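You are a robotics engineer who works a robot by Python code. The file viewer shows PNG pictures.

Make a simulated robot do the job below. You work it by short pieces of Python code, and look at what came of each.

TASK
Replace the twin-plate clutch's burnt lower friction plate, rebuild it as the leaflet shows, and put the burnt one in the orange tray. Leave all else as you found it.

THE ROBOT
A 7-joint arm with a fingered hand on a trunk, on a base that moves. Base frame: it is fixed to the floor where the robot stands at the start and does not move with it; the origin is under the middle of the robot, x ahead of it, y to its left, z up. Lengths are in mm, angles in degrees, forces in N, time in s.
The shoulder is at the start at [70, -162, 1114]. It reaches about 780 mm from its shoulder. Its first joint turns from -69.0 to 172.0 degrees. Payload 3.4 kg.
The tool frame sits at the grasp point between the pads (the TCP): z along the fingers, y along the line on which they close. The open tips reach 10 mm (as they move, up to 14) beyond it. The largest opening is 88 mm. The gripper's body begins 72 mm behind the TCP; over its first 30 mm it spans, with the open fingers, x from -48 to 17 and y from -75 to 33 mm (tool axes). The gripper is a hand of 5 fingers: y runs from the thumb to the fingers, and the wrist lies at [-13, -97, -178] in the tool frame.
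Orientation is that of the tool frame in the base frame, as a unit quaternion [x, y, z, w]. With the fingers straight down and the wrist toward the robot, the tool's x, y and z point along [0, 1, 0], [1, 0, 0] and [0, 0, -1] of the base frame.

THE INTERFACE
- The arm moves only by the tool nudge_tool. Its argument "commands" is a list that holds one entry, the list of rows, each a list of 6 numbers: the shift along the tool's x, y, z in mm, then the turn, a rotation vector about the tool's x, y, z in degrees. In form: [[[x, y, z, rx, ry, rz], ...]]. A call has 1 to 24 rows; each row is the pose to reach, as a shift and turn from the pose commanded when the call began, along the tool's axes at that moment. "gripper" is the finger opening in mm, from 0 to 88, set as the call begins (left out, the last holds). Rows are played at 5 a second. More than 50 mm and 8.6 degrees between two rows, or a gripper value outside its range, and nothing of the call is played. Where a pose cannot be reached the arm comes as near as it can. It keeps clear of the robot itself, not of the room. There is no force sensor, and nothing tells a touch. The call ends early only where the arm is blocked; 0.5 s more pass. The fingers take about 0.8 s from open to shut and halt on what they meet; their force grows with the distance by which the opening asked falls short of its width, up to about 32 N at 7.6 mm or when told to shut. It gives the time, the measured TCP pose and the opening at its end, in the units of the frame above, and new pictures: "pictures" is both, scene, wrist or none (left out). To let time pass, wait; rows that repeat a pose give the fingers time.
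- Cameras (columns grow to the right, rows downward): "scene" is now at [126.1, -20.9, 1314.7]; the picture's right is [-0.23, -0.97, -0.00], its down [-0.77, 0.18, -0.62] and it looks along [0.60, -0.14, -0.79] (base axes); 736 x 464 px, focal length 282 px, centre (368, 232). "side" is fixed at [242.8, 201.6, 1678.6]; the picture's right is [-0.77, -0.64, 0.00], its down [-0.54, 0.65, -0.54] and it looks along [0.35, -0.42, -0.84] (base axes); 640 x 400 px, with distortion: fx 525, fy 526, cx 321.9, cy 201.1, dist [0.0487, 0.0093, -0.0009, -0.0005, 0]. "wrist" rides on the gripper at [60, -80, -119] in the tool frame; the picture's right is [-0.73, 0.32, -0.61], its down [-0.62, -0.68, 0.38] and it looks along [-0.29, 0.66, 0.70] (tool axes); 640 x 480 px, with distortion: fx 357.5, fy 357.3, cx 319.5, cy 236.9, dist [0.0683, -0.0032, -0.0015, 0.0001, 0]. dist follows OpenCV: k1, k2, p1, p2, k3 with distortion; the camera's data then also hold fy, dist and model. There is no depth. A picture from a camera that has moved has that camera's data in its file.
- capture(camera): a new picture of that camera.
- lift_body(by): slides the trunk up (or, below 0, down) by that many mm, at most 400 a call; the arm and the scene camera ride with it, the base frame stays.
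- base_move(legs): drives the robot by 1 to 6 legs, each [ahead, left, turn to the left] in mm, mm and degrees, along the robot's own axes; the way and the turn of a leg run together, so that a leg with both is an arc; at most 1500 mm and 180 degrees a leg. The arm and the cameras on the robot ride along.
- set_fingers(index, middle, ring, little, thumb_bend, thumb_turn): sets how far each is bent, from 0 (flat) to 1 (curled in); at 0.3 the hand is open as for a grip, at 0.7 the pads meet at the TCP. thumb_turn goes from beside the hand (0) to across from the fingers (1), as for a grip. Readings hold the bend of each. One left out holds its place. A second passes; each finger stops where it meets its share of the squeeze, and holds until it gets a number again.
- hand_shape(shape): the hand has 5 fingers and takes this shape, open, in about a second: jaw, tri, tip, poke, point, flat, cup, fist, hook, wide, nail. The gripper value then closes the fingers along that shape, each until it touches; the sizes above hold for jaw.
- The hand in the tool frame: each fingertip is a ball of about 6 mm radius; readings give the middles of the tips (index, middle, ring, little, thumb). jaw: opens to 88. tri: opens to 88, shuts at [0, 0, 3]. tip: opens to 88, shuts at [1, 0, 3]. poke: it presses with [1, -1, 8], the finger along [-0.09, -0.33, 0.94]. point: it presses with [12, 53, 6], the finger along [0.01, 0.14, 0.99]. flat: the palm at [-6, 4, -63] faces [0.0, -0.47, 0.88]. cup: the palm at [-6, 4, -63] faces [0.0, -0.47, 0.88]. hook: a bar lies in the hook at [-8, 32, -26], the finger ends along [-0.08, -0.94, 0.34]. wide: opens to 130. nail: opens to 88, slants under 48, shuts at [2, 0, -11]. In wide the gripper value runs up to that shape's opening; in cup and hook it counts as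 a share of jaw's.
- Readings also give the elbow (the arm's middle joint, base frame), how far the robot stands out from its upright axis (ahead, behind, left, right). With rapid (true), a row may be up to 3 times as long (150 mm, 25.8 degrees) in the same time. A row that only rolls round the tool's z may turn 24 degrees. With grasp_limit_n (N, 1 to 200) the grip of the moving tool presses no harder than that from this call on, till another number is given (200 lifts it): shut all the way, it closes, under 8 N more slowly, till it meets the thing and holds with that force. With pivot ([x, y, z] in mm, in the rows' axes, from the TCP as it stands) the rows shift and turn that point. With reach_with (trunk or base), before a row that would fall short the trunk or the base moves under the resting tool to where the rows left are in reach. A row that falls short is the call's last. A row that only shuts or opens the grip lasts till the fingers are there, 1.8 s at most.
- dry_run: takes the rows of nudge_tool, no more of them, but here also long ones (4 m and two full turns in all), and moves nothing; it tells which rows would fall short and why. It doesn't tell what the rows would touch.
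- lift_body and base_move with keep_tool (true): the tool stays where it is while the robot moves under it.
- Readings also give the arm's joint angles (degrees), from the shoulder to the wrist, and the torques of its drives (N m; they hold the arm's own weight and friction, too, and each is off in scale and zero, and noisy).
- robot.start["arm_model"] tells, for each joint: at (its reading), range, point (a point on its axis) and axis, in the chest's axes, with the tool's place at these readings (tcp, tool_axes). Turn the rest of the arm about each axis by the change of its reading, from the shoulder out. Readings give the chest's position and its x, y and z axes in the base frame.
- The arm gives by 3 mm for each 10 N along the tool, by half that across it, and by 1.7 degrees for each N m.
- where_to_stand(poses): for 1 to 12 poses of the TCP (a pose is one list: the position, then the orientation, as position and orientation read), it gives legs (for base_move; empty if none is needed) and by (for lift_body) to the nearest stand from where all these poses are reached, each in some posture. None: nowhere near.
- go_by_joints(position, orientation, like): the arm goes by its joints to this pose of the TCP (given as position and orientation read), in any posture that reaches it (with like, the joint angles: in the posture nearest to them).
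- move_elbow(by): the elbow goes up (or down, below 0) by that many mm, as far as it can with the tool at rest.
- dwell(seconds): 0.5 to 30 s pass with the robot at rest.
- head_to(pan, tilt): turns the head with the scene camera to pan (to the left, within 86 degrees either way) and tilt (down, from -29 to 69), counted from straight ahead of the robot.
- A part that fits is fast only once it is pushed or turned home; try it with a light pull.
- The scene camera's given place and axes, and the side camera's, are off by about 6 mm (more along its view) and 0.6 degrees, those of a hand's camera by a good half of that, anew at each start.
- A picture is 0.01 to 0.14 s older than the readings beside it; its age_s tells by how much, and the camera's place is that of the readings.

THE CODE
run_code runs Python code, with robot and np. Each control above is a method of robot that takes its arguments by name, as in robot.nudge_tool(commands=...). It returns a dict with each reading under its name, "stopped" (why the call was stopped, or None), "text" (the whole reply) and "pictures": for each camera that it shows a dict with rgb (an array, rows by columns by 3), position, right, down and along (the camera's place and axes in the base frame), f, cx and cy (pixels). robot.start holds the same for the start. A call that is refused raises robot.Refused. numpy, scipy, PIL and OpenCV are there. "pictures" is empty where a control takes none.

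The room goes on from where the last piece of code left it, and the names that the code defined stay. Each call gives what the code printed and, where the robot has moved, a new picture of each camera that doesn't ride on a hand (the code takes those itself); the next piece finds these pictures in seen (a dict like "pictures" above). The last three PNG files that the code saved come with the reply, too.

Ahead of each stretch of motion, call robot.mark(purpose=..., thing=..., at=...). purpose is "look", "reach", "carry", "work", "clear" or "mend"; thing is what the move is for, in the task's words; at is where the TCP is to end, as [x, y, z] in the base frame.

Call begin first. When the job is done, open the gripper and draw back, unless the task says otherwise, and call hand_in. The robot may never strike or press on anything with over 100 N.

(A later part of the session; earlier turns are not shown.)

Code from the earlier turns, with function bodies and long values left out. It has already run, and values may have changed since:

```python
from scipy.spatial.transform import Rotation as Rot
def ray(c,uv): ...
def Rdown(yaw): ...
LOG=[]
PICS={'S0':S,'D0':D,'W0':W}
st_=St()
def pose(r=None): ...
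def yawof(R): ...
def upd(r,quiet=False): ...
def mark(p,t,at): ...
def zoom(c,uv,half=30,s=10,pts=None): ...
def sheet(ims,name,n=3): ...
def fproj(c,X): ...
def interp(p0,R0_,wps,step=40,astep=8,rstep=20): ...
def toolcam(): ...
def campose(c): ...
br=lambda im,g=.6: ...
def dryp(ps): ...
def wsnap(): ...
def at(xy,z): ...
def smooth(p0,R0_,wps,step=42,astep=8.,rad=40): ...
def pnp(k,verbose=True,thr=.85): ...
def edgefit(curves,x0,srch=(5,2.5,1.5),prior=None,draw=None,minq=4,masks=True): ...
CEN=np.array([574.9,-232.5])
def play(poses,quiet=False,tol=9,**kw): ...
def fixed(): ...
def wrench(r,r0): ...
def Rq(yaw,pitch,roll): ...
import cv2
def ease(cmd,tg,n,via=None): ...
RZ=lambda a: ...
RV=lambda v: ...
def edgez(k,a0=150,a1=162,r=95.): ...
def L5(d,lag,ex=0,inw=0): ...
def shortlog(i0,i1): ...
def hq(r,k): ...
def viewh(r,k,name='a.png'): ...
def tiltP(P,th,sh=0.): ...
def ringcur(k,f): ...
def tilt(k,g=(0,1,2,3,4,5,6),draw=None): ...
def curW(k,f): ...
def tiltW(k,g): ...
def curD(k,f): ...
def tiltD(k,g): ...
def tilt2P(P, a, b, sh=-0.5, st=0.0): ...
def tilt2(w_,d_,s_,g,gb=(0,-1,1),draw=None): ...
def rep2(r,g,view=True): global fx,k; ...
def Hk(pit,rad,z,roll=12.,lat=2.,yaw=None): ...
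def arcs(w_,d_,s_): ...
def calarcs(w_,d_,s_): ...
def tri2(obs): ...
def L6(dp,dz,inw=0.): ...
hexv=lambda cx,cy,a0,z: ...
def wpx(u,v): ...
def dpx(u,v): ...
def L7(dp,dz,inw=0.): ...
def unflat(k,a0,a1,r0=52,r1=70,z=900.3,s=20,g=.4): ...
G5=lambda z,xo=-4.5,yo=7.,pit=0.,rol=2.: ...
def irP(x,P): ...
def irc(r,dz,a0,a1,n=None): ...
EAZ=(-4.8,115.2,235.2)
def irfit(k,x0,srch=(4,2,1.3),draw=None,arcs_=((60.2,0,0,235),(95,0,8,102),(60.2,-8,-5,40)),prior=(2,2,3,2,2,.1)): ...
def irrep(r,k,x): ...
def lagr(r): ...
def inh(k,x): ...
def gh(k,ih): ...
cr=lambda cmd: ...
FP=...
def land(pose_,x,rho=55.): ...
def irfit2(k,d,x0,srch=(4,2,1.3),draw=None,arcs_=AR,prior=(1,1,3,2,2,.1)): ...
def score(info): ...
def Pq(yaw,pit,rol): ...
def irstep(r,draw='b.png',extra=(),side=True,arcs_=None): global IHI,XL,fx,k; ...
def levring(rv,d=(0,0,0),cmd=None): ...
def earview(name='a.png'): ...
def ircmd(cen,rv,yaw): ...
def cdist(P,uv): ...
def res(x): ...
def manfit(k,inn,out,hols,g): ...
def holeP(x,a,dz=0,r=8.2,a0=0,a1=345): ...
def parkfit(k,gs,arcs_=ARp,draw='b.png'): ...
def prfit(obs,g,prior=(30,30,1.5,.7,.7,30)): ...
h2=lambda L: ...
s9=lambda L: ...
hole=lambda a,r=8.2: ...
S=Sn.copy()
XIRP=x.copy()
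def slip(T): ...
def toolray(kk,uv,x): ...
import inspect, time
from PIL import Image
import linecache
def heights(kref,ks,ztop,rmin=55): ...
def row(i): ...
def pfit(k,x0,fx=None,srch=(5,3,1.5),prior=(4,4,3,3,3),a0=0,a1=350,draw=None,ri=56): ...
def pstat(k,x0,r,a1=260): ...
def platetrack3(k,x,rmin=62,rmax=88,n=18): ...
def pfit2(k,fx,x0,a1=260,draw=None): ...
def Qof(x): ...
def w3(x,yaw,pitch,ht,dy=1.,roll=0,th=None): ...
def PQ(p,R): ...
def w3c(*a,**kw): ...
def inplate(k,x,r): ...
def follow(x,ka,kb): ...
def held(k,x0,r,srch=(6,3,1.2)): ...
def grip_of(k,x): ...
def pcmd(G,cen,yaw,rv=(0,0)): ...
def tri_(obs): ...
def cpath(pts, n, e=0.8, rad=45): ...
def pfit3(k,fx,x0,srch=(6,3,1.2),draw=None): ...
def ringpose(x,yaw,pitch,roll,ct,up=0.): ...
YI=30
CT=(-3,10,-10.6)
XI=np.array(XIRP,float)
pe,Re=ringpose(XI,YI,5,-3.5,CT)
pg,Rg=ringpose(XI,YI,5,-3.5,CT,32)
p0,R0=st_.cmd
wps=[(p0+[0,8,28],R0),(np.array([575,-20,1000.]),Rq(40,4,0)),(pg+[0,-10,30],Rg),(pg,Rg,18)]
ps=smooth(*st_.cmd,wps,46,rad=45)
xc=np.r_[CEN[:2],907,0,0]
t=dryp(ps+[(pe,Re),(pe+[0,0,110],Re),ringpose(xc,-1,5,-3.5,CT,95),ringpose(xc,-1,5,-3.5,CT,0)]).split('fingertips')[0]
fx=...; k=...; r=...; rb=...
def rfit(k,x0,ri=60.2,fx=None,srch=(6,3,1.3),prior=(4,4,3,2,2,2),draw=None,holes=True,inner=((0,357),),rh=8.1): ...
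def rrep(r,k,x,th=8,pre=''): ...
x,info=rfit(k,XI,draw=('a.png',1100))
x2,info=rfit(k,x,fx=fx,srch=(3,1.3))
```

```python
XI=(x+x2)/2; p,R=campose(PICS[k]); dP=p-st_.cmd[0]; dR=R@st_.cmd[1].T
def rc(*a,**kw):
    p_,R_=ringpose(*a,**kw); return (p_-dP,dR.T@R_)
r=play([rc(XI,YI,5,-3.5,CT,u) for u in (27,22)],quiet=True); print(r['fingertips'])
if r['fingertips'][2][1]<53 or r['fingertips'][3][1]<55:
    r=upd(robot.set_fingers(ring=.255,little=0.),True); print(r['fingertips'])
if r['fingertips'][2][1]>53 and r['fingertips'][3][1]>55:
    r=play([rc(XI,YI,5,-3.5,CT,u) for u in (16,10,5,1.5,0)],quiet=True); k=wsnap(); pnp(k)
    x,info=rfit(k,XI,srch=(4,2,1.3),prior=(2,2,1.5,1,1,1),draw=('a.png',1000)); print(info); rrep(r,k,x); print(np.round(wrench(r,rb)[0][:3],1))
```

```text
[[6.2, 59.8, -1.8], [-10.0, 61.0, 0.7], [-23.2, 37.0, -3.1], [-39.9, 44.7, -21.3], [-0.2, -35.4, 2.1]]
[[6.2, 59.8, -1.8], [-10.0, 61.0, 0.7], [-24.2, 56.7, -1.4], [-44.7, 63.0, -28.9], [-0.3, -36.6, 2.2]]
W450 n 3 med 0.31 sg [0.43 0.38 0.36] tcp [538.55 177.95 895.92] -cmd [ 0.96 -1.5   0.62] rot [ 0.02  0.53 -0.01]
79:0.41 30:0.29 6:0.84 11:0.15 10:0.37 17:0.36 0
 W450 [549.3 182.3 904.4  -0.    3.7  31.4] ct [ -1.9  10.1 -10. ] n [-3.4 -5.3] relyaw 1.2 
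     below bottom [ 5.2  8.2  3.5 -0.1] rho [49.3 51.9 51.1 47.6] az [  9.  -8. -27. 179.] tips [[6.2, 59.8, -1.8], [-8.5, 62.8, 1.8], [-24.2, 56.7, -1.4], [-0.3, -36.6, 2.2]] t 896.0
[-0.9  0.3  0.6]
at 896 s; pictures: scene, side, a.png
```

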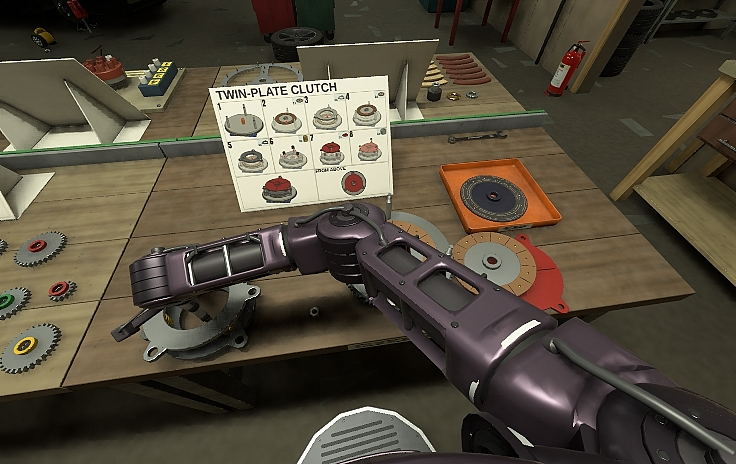

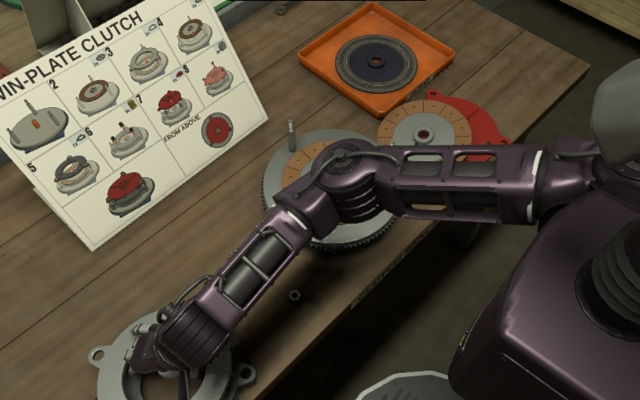

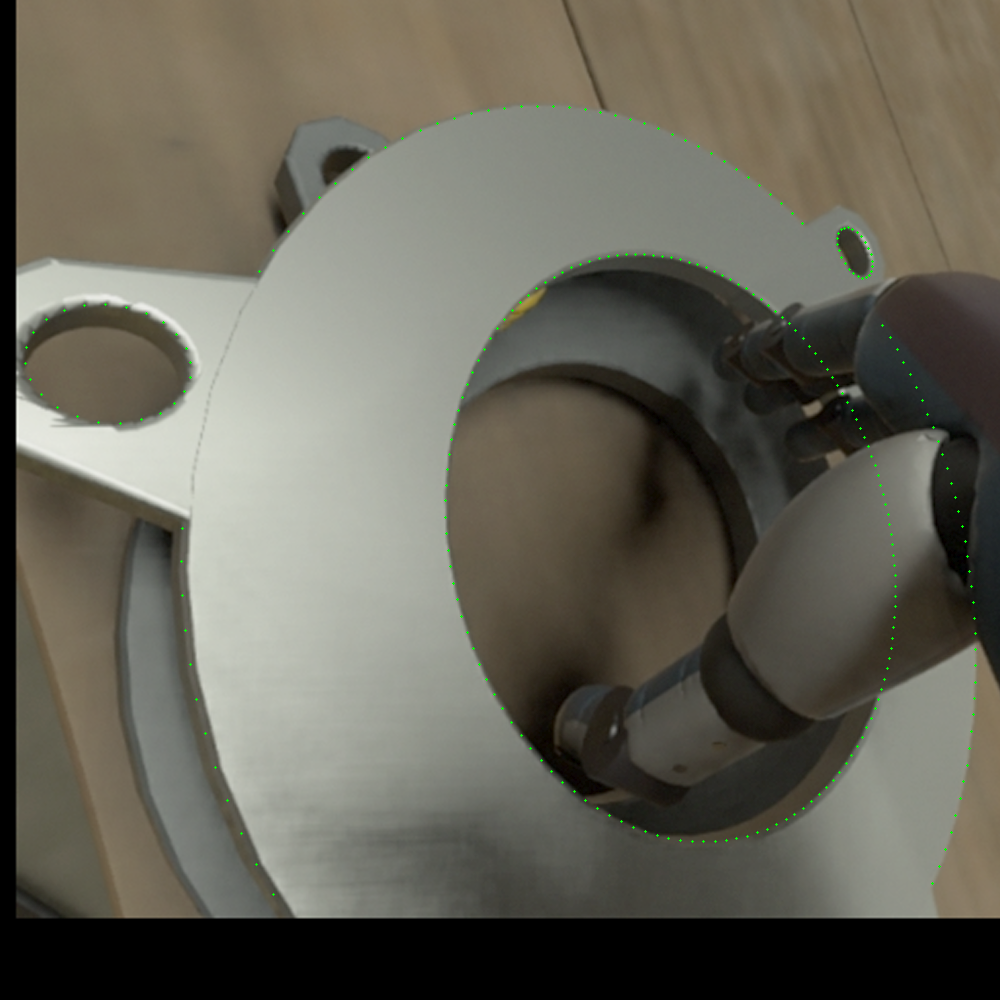

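```python
tc=toolcam()
def onx(uv,x0):
    v=ray(tc,np.array([uv],float))[0]; return tc['position']+v*(x0-tc['position'][0])/v[0]
ims=[]
for kk in ('W450','W448','W439'):
    c=PICS[kk]; T=c['tips'][4]; u=fproj(tc,T[None])[0]; ims.append(br(zoom(c,u+[20,-10],50,6,pts=u),.5))
    g=cv2.cvtColor(c['rgb'],cv2.COLOR_RGB2GRAY).astype('f4'); d=cv2.GaussianBlur(g,(0,0),.8)-cv2.GaussianBlur(g,(0,0),3); m=np.zeros_like(d); m[int(u[1])-40:int(u[1])+5,int(u[0])+8:int(u[0])+34]=1
    b,a=np.unravel_index(np.argmax(d*m),d.shape); print(kk,T,(a,b),[np.round(onx((a,b),x_),1).tolist() for x_ in (6,7.5)])
sheet(ims,'a.png',3)
```

```text
W450 [ -0.3 -36.6   2.2] (np.int64(291), np.int64(388)) [[6.0, -42.5, -15.8], [7.5, -43.6, -18.5]]
W448 [ -0.4 -49.2   0.9] (np.int64(287), np.int64(393)) [[6.0, -44.1, -14.5], [7.5, -45.0, -17.3]]
W439 [ -0.2 -25.    2.6] (np.int64(302), np.int64(357)) [[6.0, -31.5, -15.0], [7.5, -32.8, -17.7]]
at 896 s; pictures: a.png
```

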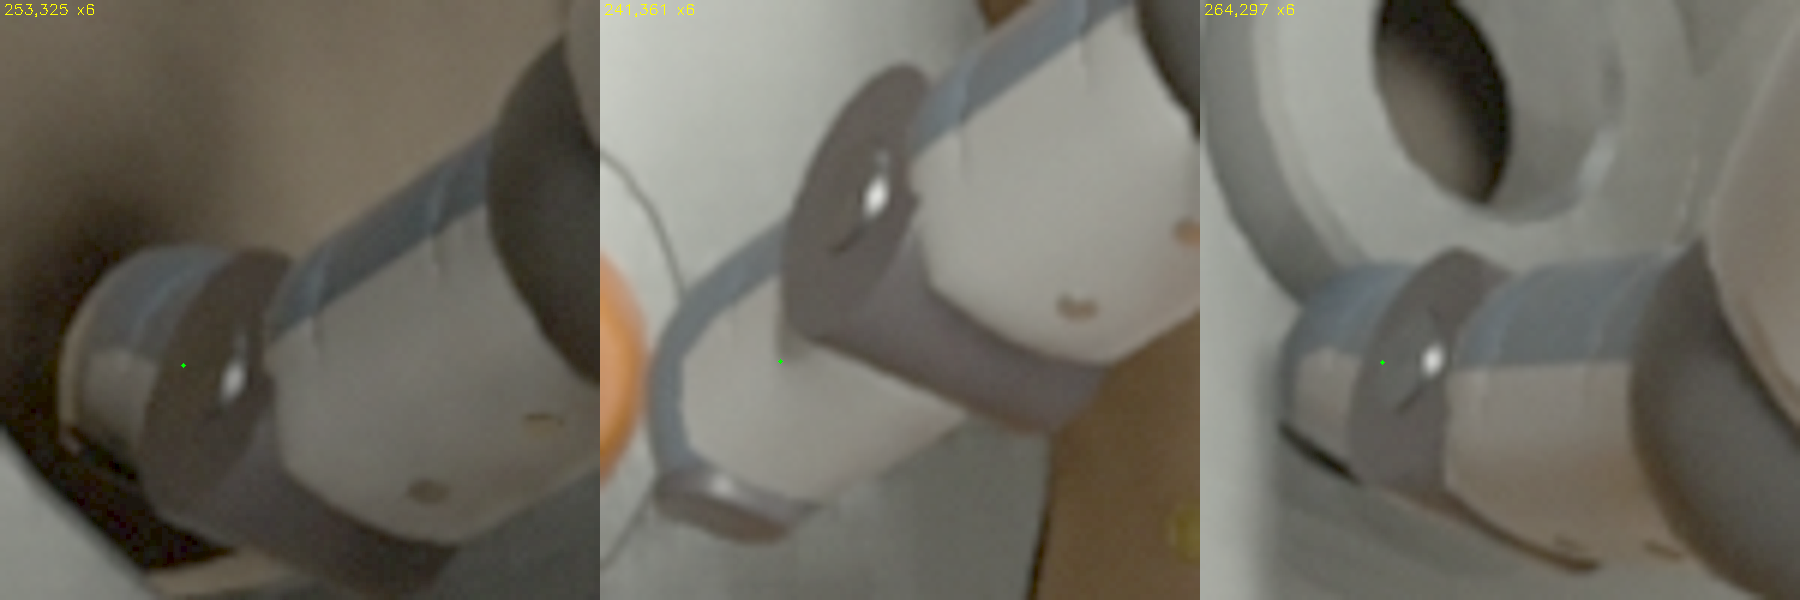

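```python
XI=x.copy(); p,R=campose(PICS[k]); dP=p-st_.cmd[0]; dR=R@st_.cmd[1].T
mark('work','intermediate ring',st_.cmd[0])
r=play([rc(XI,YI,4.2,-3.5,(-2.5,8.8,-11.6))]*1,quiet=True)
r=upd(robot.set_fingers(index=.175,middle=.175,ring=.21,thumb_bend=0.,thumb_turn=1.),True); k0=wsnap(); pnp(k0)
x0,info=rfit(k0,XI,srch=(6,3,1.3),prior=(4,4,1.5,1,1,2),draw=('a.png',1000)); print(info); rrep(r,k0,x0); print(np.round(wrench(r,rb)[0][:3],1),r['bend'])
```

```text
W451 n 3 med 0.23 sg [0.44 0.37 0.37] tcp [539.83 179.3  892.46] -cmd [ 1.42 -1.2  -0.87] rot [0.2  0.14 0.07]
44:0.39 10:0.45 4:0.37 10:0.20 5:0.54 2:0.18 0
 W451 [550.4 185.3 905.4  -0.7   4.3  31. ] ct [ -0.6  10.4 -14.3] n [-3.3 -2.9] relyaw 0.8 
     below bottom [4.6 8.9 4.4 5.6] rho [53.1 52.4 53.5 59.6] az [  8. -14. -26. 167.] tips [[7.3, 63.6, -4.8], [-12.1, 62.2, 0.7], [-23.1, 59.2, -3.0], [13.5, -46.9, 1.5]] t 898.5
[-3.1  1.1  7.1] [0.17, 0.22, 0.22, 0.01, 0.32, 0.88]
at 899 s; pictures: scene, side, a.png
```

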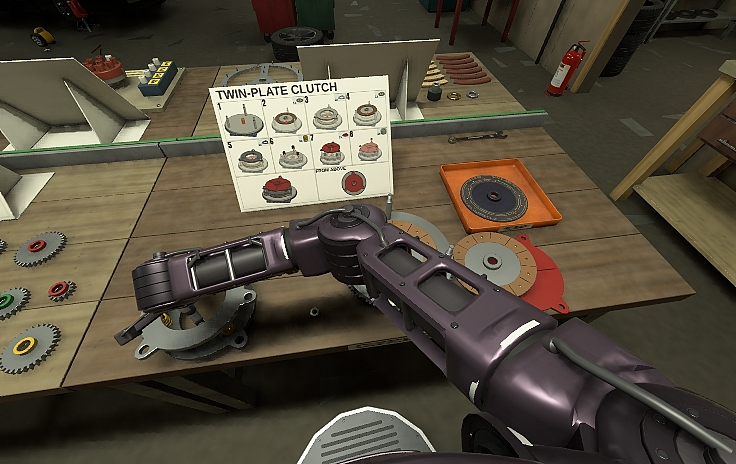

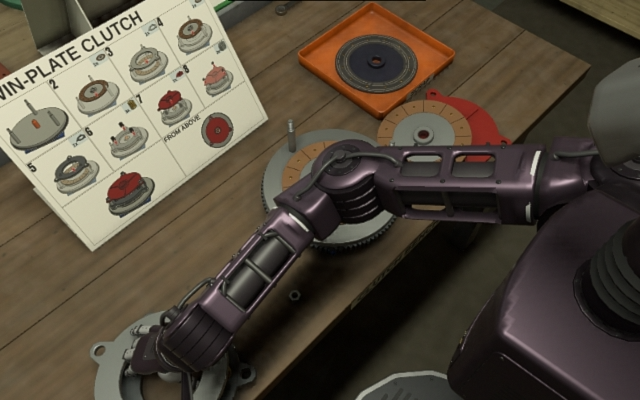

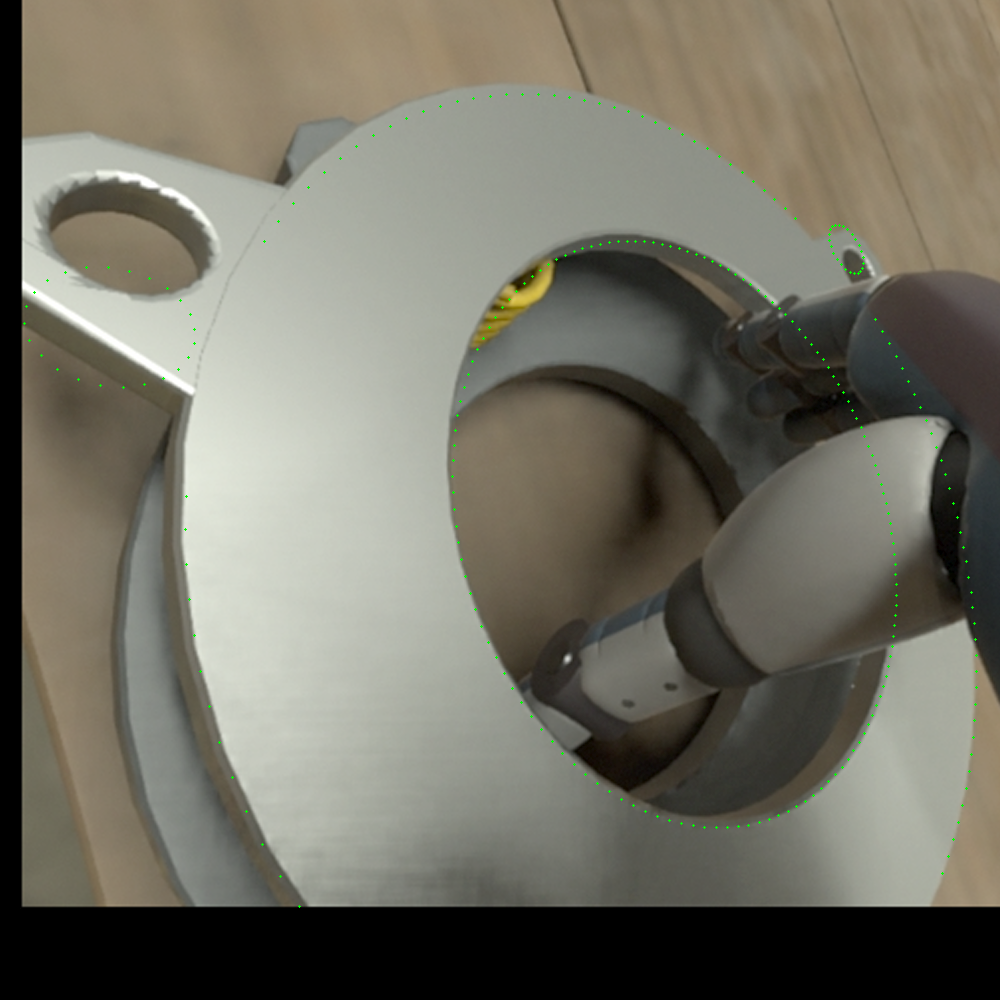

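```python
def rbest(k,x0,ri=60.2,dyaw=(0,),dxy=((0,0),),dz=(0,),fx=None,draw=None,prior=(4,4,3,2,2,3),**kw):
    best=None
    for a in dyaw:
        for b in dxy:
            for c_ in dz:
                x,info=rfit(k,x0+np.r_[b[0],b[1],c_,0,0,a],ri=ri,fx=fx,prior=prior,**kw); s_=score(info)
                if best is None or s_>best[0]: best=(s_,x,info)
    x=best[1]; x,info=rfit(k,x,ri=ri,fx=fx,srch=(2,1.2),prior=prior,draw=draw,**kw); print(round(score(info)),info); return x
fx=fixed(); pnp(fx[1],False)
x0=rbest(k0,x0,dyaw=(-5,-7,-9),dz=(0,2),draw=('a.png',1000)); rrep(r,k0,x0)
x0b=rbest(k0,x0,fx=fx); rrep(r,k0,x0b)
```

```text
69 67:0.41 33:0.38 11:0.53 11:0.39 9:0.46 18:0.21 0
 W451 [549.2 186.6 906.9  -0.9   5.7  25. ] ct [  1.1  10.  -15.8] n [-3.8 -1.6] relyaw -5.2 
     below bottom [4.9 9.1 4.6 8.5] rho [53.6 53.7 54.9 58.4] az [  6. -16. -27. 169.] tips [[7.3, 63.6, -4.8], [-12.1, 62.2, 0.7], [-23.1, 59.2, -3.0], [13.5, -46.9, 1.5]] t 898.5
187 69:0.40 31:0.37 11:0.32 10:0.29 10:0.42 21:0.41 0 98:0.39 9:0.21 24:0.49 24:0.19 54:0.28 20:0.54 0 8:0.62
 W451 [549.2 186.7 907.   -1.    5.7  25.2] ct [  1.2  10.  -15.9] n [-3.7 -1.5] relyaw -5.1 
     below bottom [4.9 9.1 4.6 8.7] rho [53.6 53.8 55.  58.4] az [  6. -16. -27. 169.] tips [[7.3, 63.6, -4.8], [-12.1, 62.2, 0.7], [-23.1, 59.2, -3.0], [13.5, -46.9, 1.5]] t 898.5
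at 899 s; pictures: a.png
```

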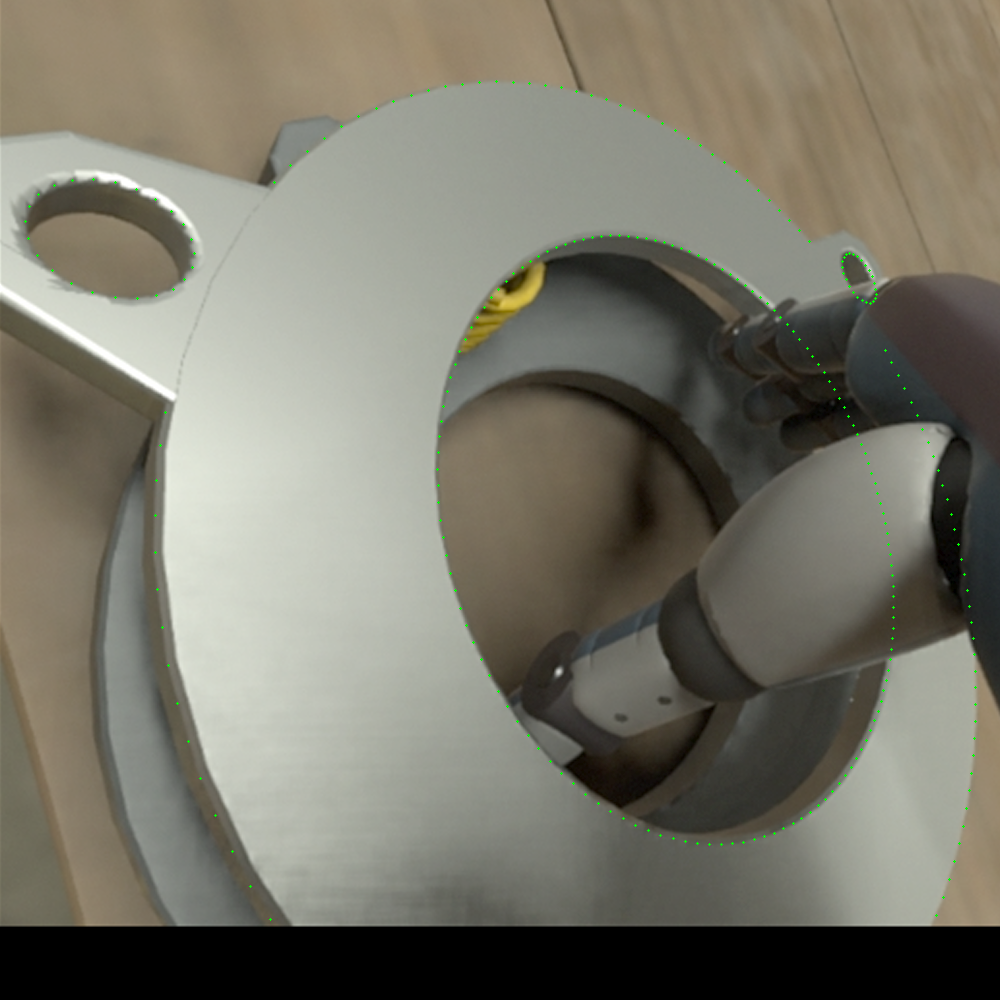

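```python
def rgrip(k,x):
    p,R=campose(PICS[k]); return dict(ct=R.T@(x[:3]-p),Rt=R.T@Qof(x)@RZ(x[5]),dP=p-PICS[k]['cmd'][0],dR=R@PICS[k]['cmd'][1].T)
def rcmd(G,cen,yaw,rv=(0,0)):
    R=Qof([0,0,0,rv[0],rv[1]])@RZ(yaw)@G['Rt'].T; return (np.array(cen,float)-R@G['ct']-G['dP'],G['dR'].T@R)
def rfollow(G,k): return gh(k,(G['ct'],G['Rt']))
G=rgrip(k0,x0); c0=x0[:3]
mark('carry','intermediate ring',rcmd(G,at(CEN,915),0)[0])
ps=[rcmd(G,c0+[0,0,z_],x0[5],x0[3:5]*f_) for z_,f_ in ((2.5,1),(6,.95),(10,.8),(14,.6),(18,.35),(21,.12),(22.5,0))]
r=play(ps,quiet=True,tol=16); k=wsnap(); pnp(k); x1=rbest(k,rfollow(G,k),dyaw=(-3,0,3),dz=(0,-3),draw=('a.png',1000)); rrep(r,k,x1); print(np.round(wrench(r,rb)[0][:3],1),r['bend'])
```

```text
W452 n 4 med 0.60 sg [0.48 0.48 0.42] tcp [540.22 180.11 914.19] -cmd [ 0.33 -0.63 -0.66] rot [0.25 1.01 0.17]
25 25:0.27 2:0.47 13:0.26 0 0 4:0.30 0
 W452 [549.2 187.2 923.4  -4.3   0.1  19.9] ct [ 1.  10.9 -9.7] n [ 0.4 -0.1] relyaw -10.4 
     below bottom [-6.1  1.6 -1.4  4.9] rho [55.5 56.3 55.5 51.7] az [  4.  -8. -29. 166.] tips [[5.1, 66.3, -7.9], [-7.3, 66.6, -0.3], [-25.9, 59.5, -3.4], [13.8, -39.2, 3.4]] t 900.4
[-0.9  0.6  7.5] [0.15, 0.18, 0.21, 0.01, 0.33, 0.92]
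at 900 s; pictures: scene, side, a.png
```

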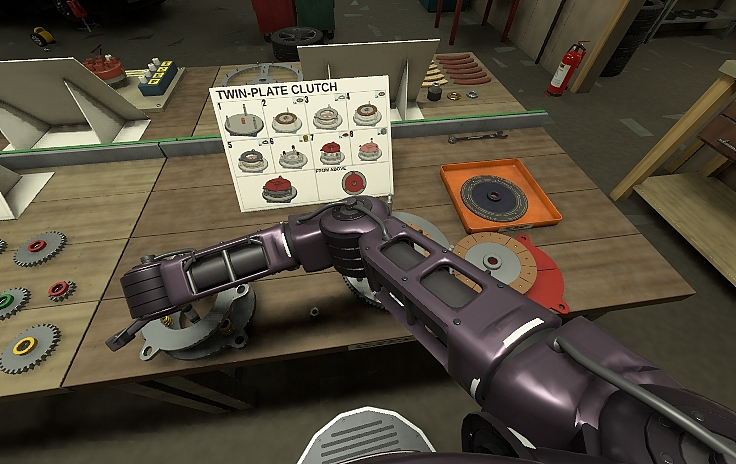

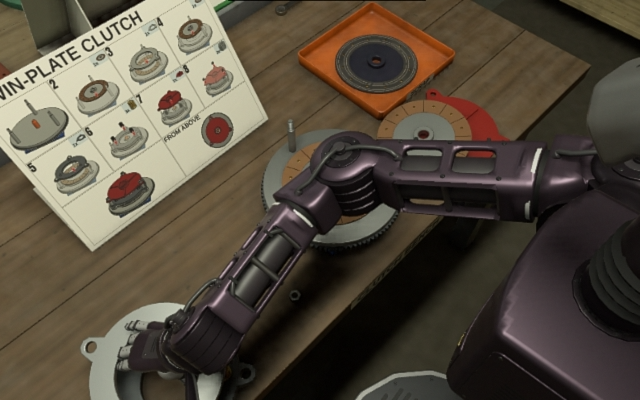

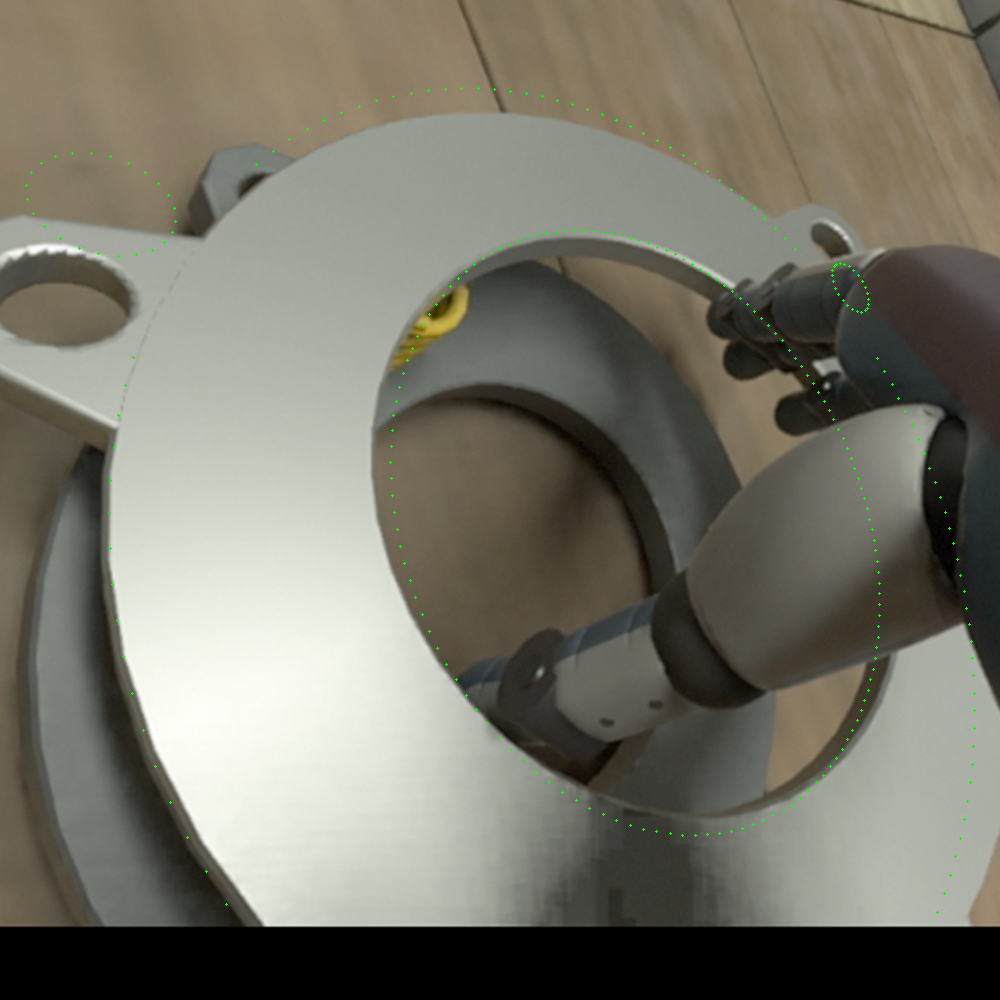

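```python
fx=fixed(); pnp(fx[1],False)
def rsearch(k,x0,ri=60.2,n=40,sd=(3,3,3,2.5,2.5,4),fx=None,draw=None,seed=0,**kw):
    rng=np.random.default_rng(seed); res=[]
    for i in range(n):
        g=x0+(rng.normal(size=6)*sd if i else 0)
        x,info=rfit(k,g,ri=ri,fx=fx,srch=(10,5,2),prior=(6,6,6,4,4,5),**kw); res.append((score(info),x))
    res.sort(key=lambda a:-a[0]); x=res[0][1]
    x,info=rfit(k,x,ri=ri,fx=fx,srch=(2,1.2),prior=(4,4,3,2,2,3),draw=draw,**kw); print([round(a[0]) for a in res[:5]],info); return x
t0=time.time(); x1=rsearch(k,np.r_[547,188,922,0,0,28],n=16,draw=('a.png',1000)); rrep(r,k,x1); print(time.time()-t0)
x1b=rbest(k,x1,fx=fx); rrep(r,k,x1b)
```

```text
[76, 75, 75, 70, 70] 63:0.32 36:0.42 8:0.56 7:0.37 10:0.42 23:0.21 0
 W452 [549.7 189.3 922.7 -10.1  -4.2  25.9] ct [ 2.6 12.5 -9.2] n [ 7.6 -0.8] relyaw -4.3 
     below bottom [-6.3  2.9  2.2  2.2] rho [53.9 54.7 54.3 53.4] az [  3.  -9. -30. 166.] tips [[5.1, 66.3, -7.9], [-7.3, 66.6, -0.3], [-25.9, 59.5, -3.4], [13.8, -39.2, 3.4]] t 900.4
35.122114181518555
172 68:0.36 35:0.52 10:0.39 5:0.18 10:0.33 24:0.34 0 80:0.35 14:0.55 23:0.42 22:0.25 50:0.35 24:0.57 0 3:0.70
 W452 [549.7 189.4 922.7 -10.3  -4.2  25.9] ct [ 2.7 12.5 -9.2] n [ 7.7 -0.8] relyaw -4.3 
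     below bottom [-6.3  2.9  2.2  2.3] rho [53.9 54.7 54.4 53.3] az [  3.  -9. -30. 167.] tips [[5.1, 66.3, -7.9], [-7.3, 66.6, -0.3], [-25.9, 59.5, -3.4], [13.8, -39.2, 3.4]] t 900.4
at 900 s; pictures: a.png
```

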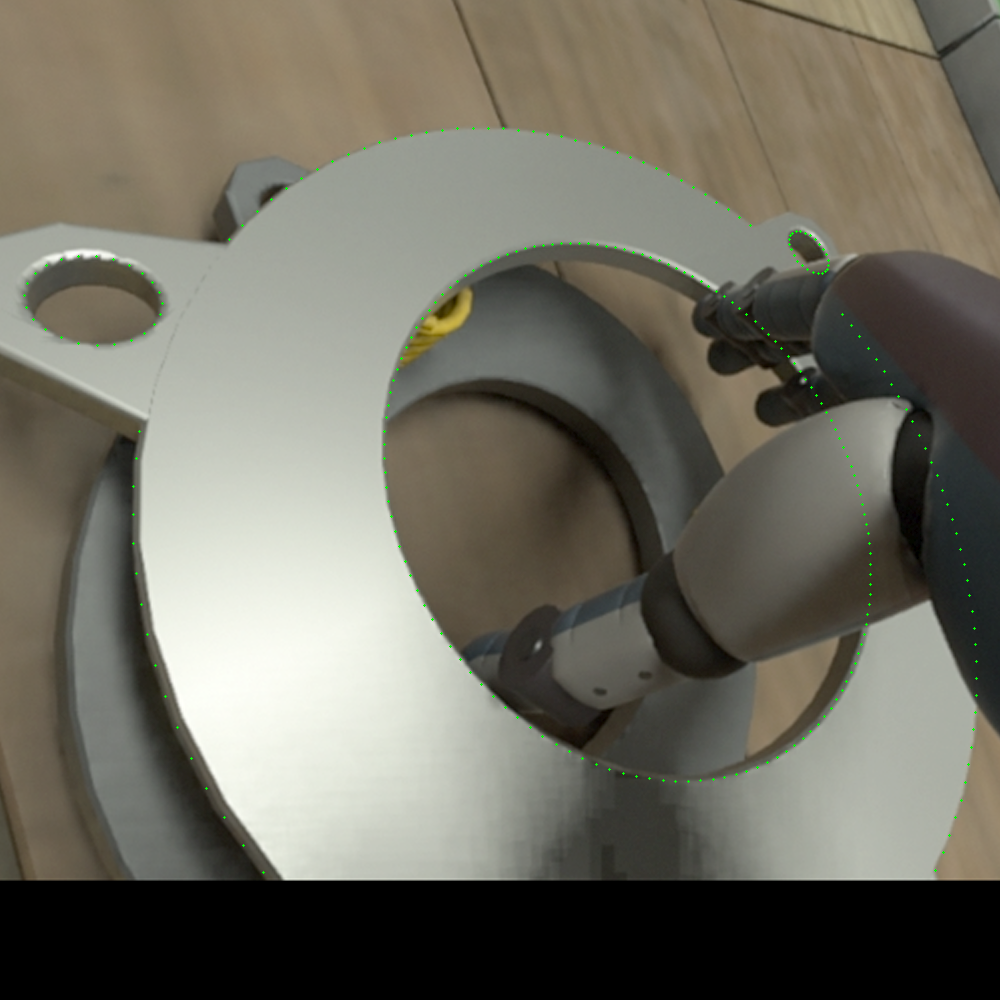

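```python
XI2=np.r_[546.5,183.5,904.2,0,3.8,26]; dP=np.array([.6,-.7,0.]); dR=RV([.2,.6,.1])
mark('mend','intermediate ring',rc(XI2,YI,9.5,-7,(1.5,11.5,-14.5))[0])
t1=rc(XI2,YI,3.5,0,(2.3,12,-10),3); t2=rc(XI2,YI,9.5,-7,(1.5,11.5,-14.5),-3)
ps=ease(st_.cmd,t1,5)[:-1]+interp(*t1,[t2],step=2.2,astep=2.2); ps.insert(4,t1); print(len(ps))
r=play(ps,quiet=True,tol=16); k=wsnap(); pnp(k); fx=fixed(); pnp(fx[1],False)
x1=rbest(k,XI2,dyaw=(-4,0,4),dxy=((0,0),(2,4)),fx=fx,srch=(8,4,2),draw=('a.png',560)) if False else rsearch(k,XI2+[0,1,0,0,0,0],n=5,sd=(2,2,1,1,1,3),draw=('a.png',1000)); rrep(r,k,x1); print(np.round(wrench(r,rb)[0][:3],1),r['bend'])
```

```text
10
W453 pnp: only 2
[15, 13, 13, 11, 10] 4:0.40 9:0.37 10:0.29 0 6:0.25 2:0.45 0
 W453 [543.1 183.4 900.6  -3.5  -1.6  26.4] ct [ 2.7 10.1 -9.6] n [ -1.3 -11.9] relyaw -4.0 
     below bottom [ 6.8 12.3  7.4 -9. ] rho [53.1 53.2 56.7 55.3] az [  6.  -7. -30. 193.] tips [[7.5, 64.9, -6.2], [-4.1, 65.9, -0.5], [-25.9, 61.1, -4.0], [-9.0, -42.9, 0.9]] t 903.0
[-2.4  0.1  4.3] [0.16, 0.18, 0.21, 0.01, 0.33, 1.0]
at 903 s; pictures: scene, side, a.png
```

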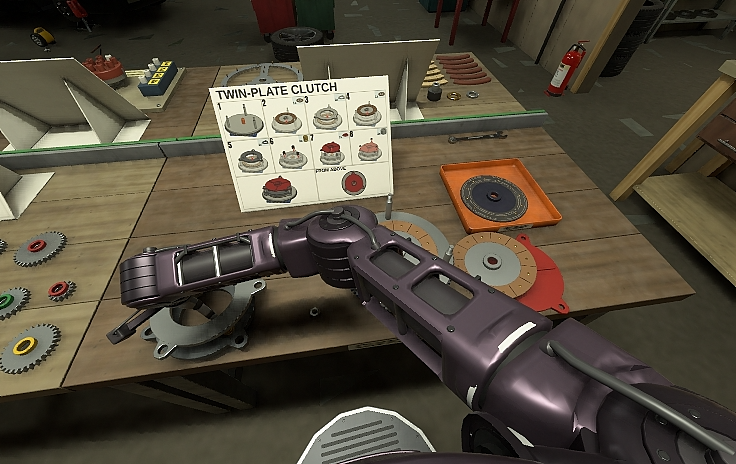

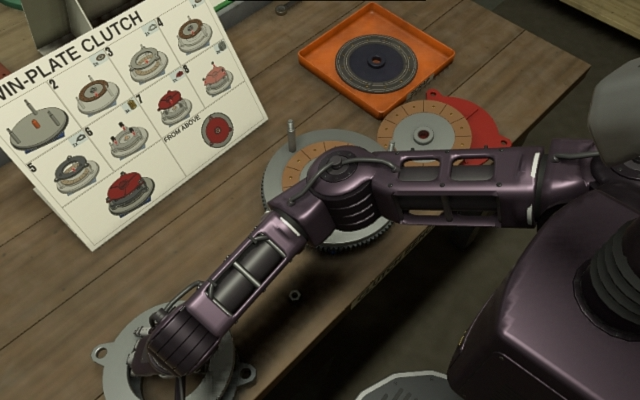

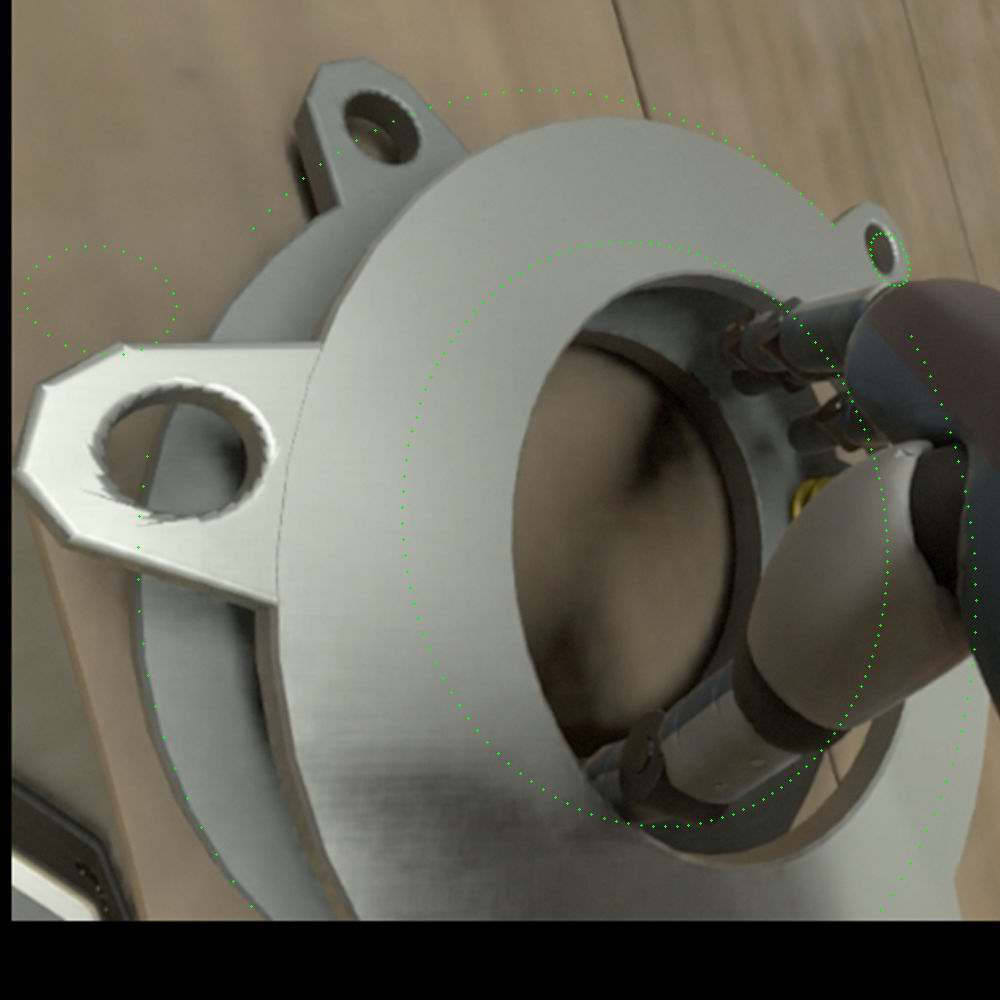

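```python
x1=rsearch(k,np.r_[554,168,905,0,3.8,32],n=10,sd=(3,3,2,2,2,3),draw=('a.png',1000)); rrep(r,k,x1)
x1b=rbest(k,x1,fx=fx); rrep(r,k,x1b)
L=(S-x1b[:3])@Qof(x1b); print('springs r',np.round(np.hypot(L[:,0],L[:,1]),1),'z',np.round(L[:,2],1))
Image.fromarray(np.hstack([br(zoom(PICS[fx[0]],(205,320),75,5),.7),br(zoom(PICS[fx[1]],(165,330),75,5),.7)])).save('d.png')
```

```text
[69, 67, 64, 59, 58] 76:0.39 32:0.36 0 9:0.14 10:0.30 12:0.35 0
 W453 [553.  171.6 906.6  -0.9   4.9  35.8] ct [-13.   11.3 -14.7] n [-6.8 -7.8] relyaw 5.5 
     below bottom [10.1 14.4  7.7  0.4] rho [55.2 52.6 50.1 55.9] az [ 20.   8. -17. 178.] tips [[7.5, 64.9, -6.2], [-4.1, 65.9, -0.5], [-25.9, 61.1, -4.0], [-9.0, -42.9, 0.9]] t 903.0
217 75:0.28 32:0.19 1:0.41 0 10:0.48 14:0.42 0 106:0.25 9:0.39 21:0.16 24:0.24 78:0.38 16:0.67 0 10:0.56
 W453 [552.7 171.4 906.5  -0.5   5.   35.7] ct [-13.1  11.  -14.5] n [-7.2 -7.9] relyaw 5.4 
     below bottom [10.1 14.4  7.6  0.2] rho [55.4 52.8 50.4 55.6] az [ 20.   7. -17. 177.] tips [[7.5, 64.9, -6.2], [-4.1, 65.9, -0.5], [-25.9, 61.1, -4.0], [-9.0, -42.9, 0.9]] t 903.0
springs r [71.3 78.3 62.5] z [-10.2  -7.5 -10.8]
at 903 s; pictures: a.png, d.png
```

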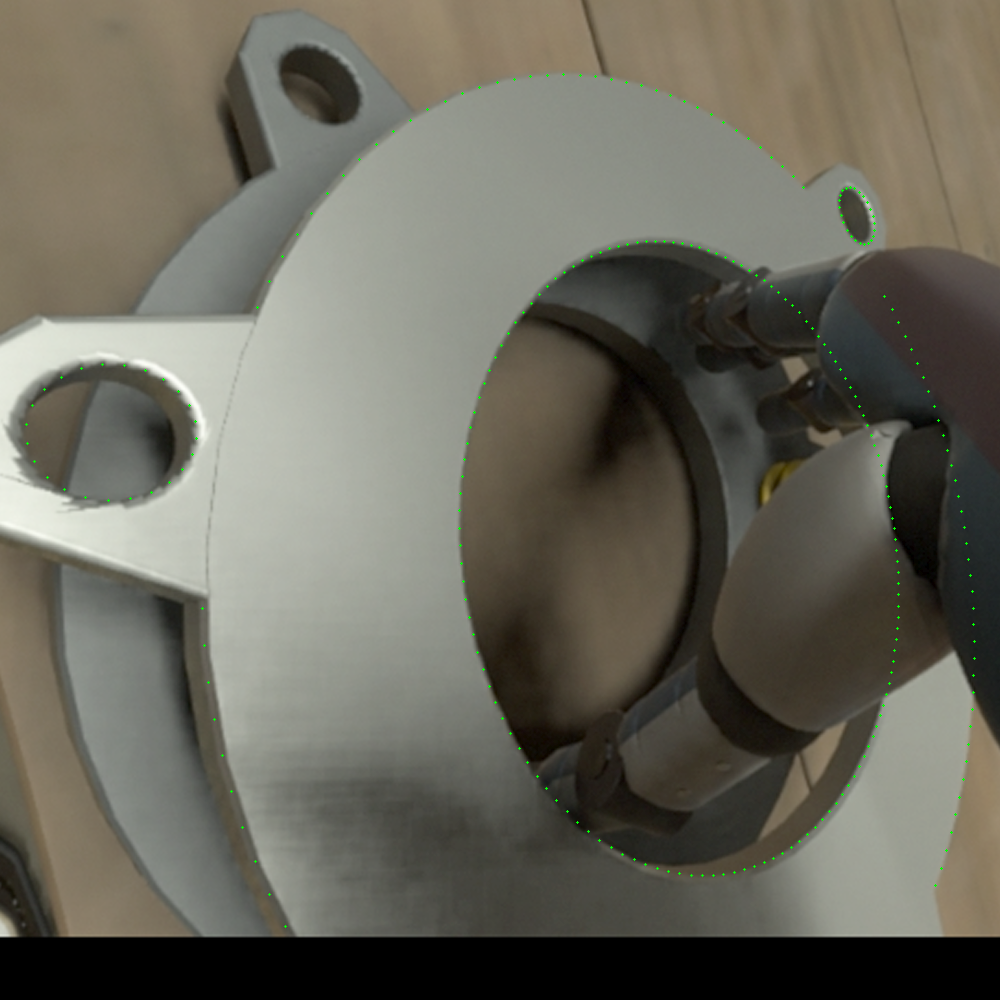

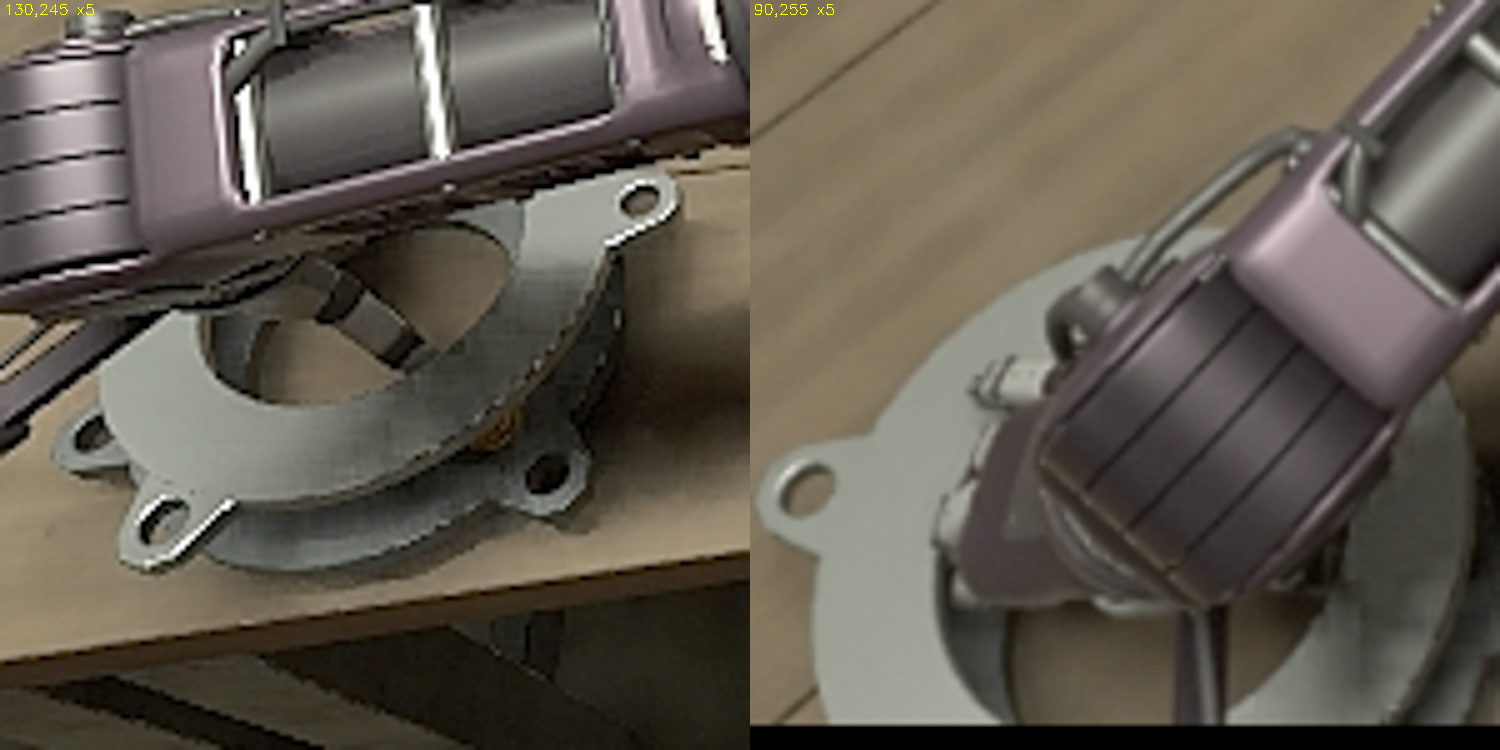

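```python
XI3=np.r_[551.5,172.5,904.3,0,4,35.7]; dP=np.array([.6,-.7,0.]); dR=RV([.2,.6,.1])
t2=rc(XI3,YI,7,0.5,(-12,15.5,-16.5),-1.5)
r=play(ease(st_.cmd,t2,5),quiet=True,tol=16); k=wsnap(); pnp(k)
x1=rsearch(k,XI3,n=3,sd=(2,2,1,1,1,2)); rrep(r,k,x1); print(np.round(wrench(r,rb)[0][:3],1),r['bend'])
if abs(r['fingertips'][4][0]+9)<9:
    r=upd(robot.set_fingers(index=.075,middle=.12,ring=.10),True); k=wsnap(); pnp(k); fx=fixed(); pnp(fx[1],False)
    x1=rsearch(k,x1,n=5,sd=(3,3,1.5,1.5,1.5,3),draw=('a.png',1000)); rrep(r,k,x1); print(np.round(wrench(r,rb)[0][:3],1),r['bend'])
    L=(S-x1[:3])@Qof(x1); print('springs r',np.round(np.hypot(L[:,0],L[:,1]),1),'z',np.round(L[:,2],1))
```

```text
W454 n 3 med 0.33 sg [0.43 0.45 0.46] tcp [529.54 175.12 892.38] -cmd [0.82 0.09 2.46] rot [0.29 0.42 0.03]
[12, 10, 9] 11:0.37 2:0.38 2:0.33 0 6:0.19 2:0.28 0
 W454 [553.  172.6 907.6   3.3   7.2  38.7] ct [-13.2  16.  -19. ] n [-4.  -5.6] relyaw 8.5 
     below bottom [11.8 14.8 10.4 -2. ] rho [48.7 47.3 45.7 63.4] az [ 22.  -6. -18. 195.] tips [[7.1, 62.4, -5.0], [-15.8, 65.1, -0.7], [-25.9, 61.1, -4.0], [-30.0, -44.0, -5.8]] t 904.7
[-1.9 -1.3  5.5] [0.18, 0.19, 0.21, 0.01, 0.21, 1.0]
at 905 s; pictures: scene, side
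```

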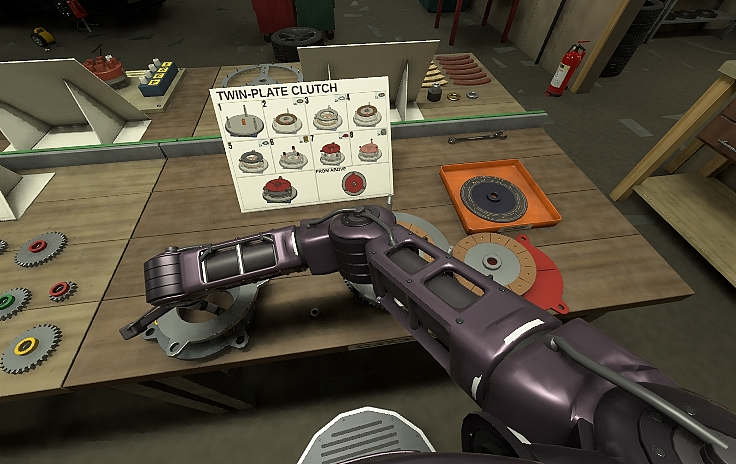

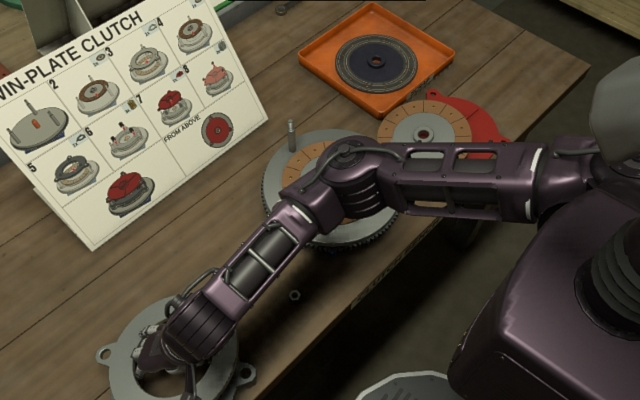

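```python
fx=fixed(); pnp(fx[1],False)
x1=rsearch(k,np.r_[556,158,906,0,3.8,44],n=12,sd=(3,4,2,2,2,4),draw=('a.png',1000)); rrep(r,k,x1)
x1b=rbest(k,x1,fx=fx); rrep(r,k,x1b)
L=(S-x1b[:3])@Qof(x1b); print('springs r',np.round(np.hypot(L[:,0],L[:,1]),1),'z',np.round(L[:,2],1))
Image.fromarray(np.hstack([br(zoom(PICS[fx[0]],(205,320),75,5),.7),br(zoom(PICS[fx[1]],(165,330),75,5),.7)])).save('d.png')
```

```text
[63, 58, 57, 53, 52] 56:0.29 25:0.45 6:0.35 0 13:0.29 14:0.39 0
 W454 [555.5 160.8 904.6   0.1   7.8  41.3] ct [-24.8  12.8 -15.8] n [-1.5 -3.6] relyaw 11.1 
     below bottom [ 6.7 10.6  6.8 -1.7] rho [58.1 52.  47.5 57.5] az [ 32.   9.  -2. 185.] tips [[7.1, 62.4, -5.0], [-15.8, 65.1, -0.7], [-25.9, 61.1, -4.0], [-30.0, -44.0, -5.8]] t 904.7
139 55:0.30 28:0.38 6:0.35 0 12:0.29 14:0.40 0 69:0.43 3:0.87 18:0.38 14:0.45 72:0.44 12:0.59 0 6:0.39
 W454 [555.5 160.8 904.5  -0.    7.7  41.3] ct [-24.8  12.8 -15.8] n [-1.3 -3.6] relyaw 11.1 
     below bottom [ 6.6 10.5  6.7 -1.7] rho [58.1 52.  47.5 57.6] az [ 33.   9.  -2. 185.] tips [[7.1, 62.4, -5.0], [-15.8, 65.1, -0.7], [-25.9, 61.1, -4.0], [-30.0, -44.0, -5.8]] t 904.7
springs r [68.2 89.1 58.1] z [-11.1  -7.5  -6.2]
at 905 s; pictures: a.png, d.png
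```

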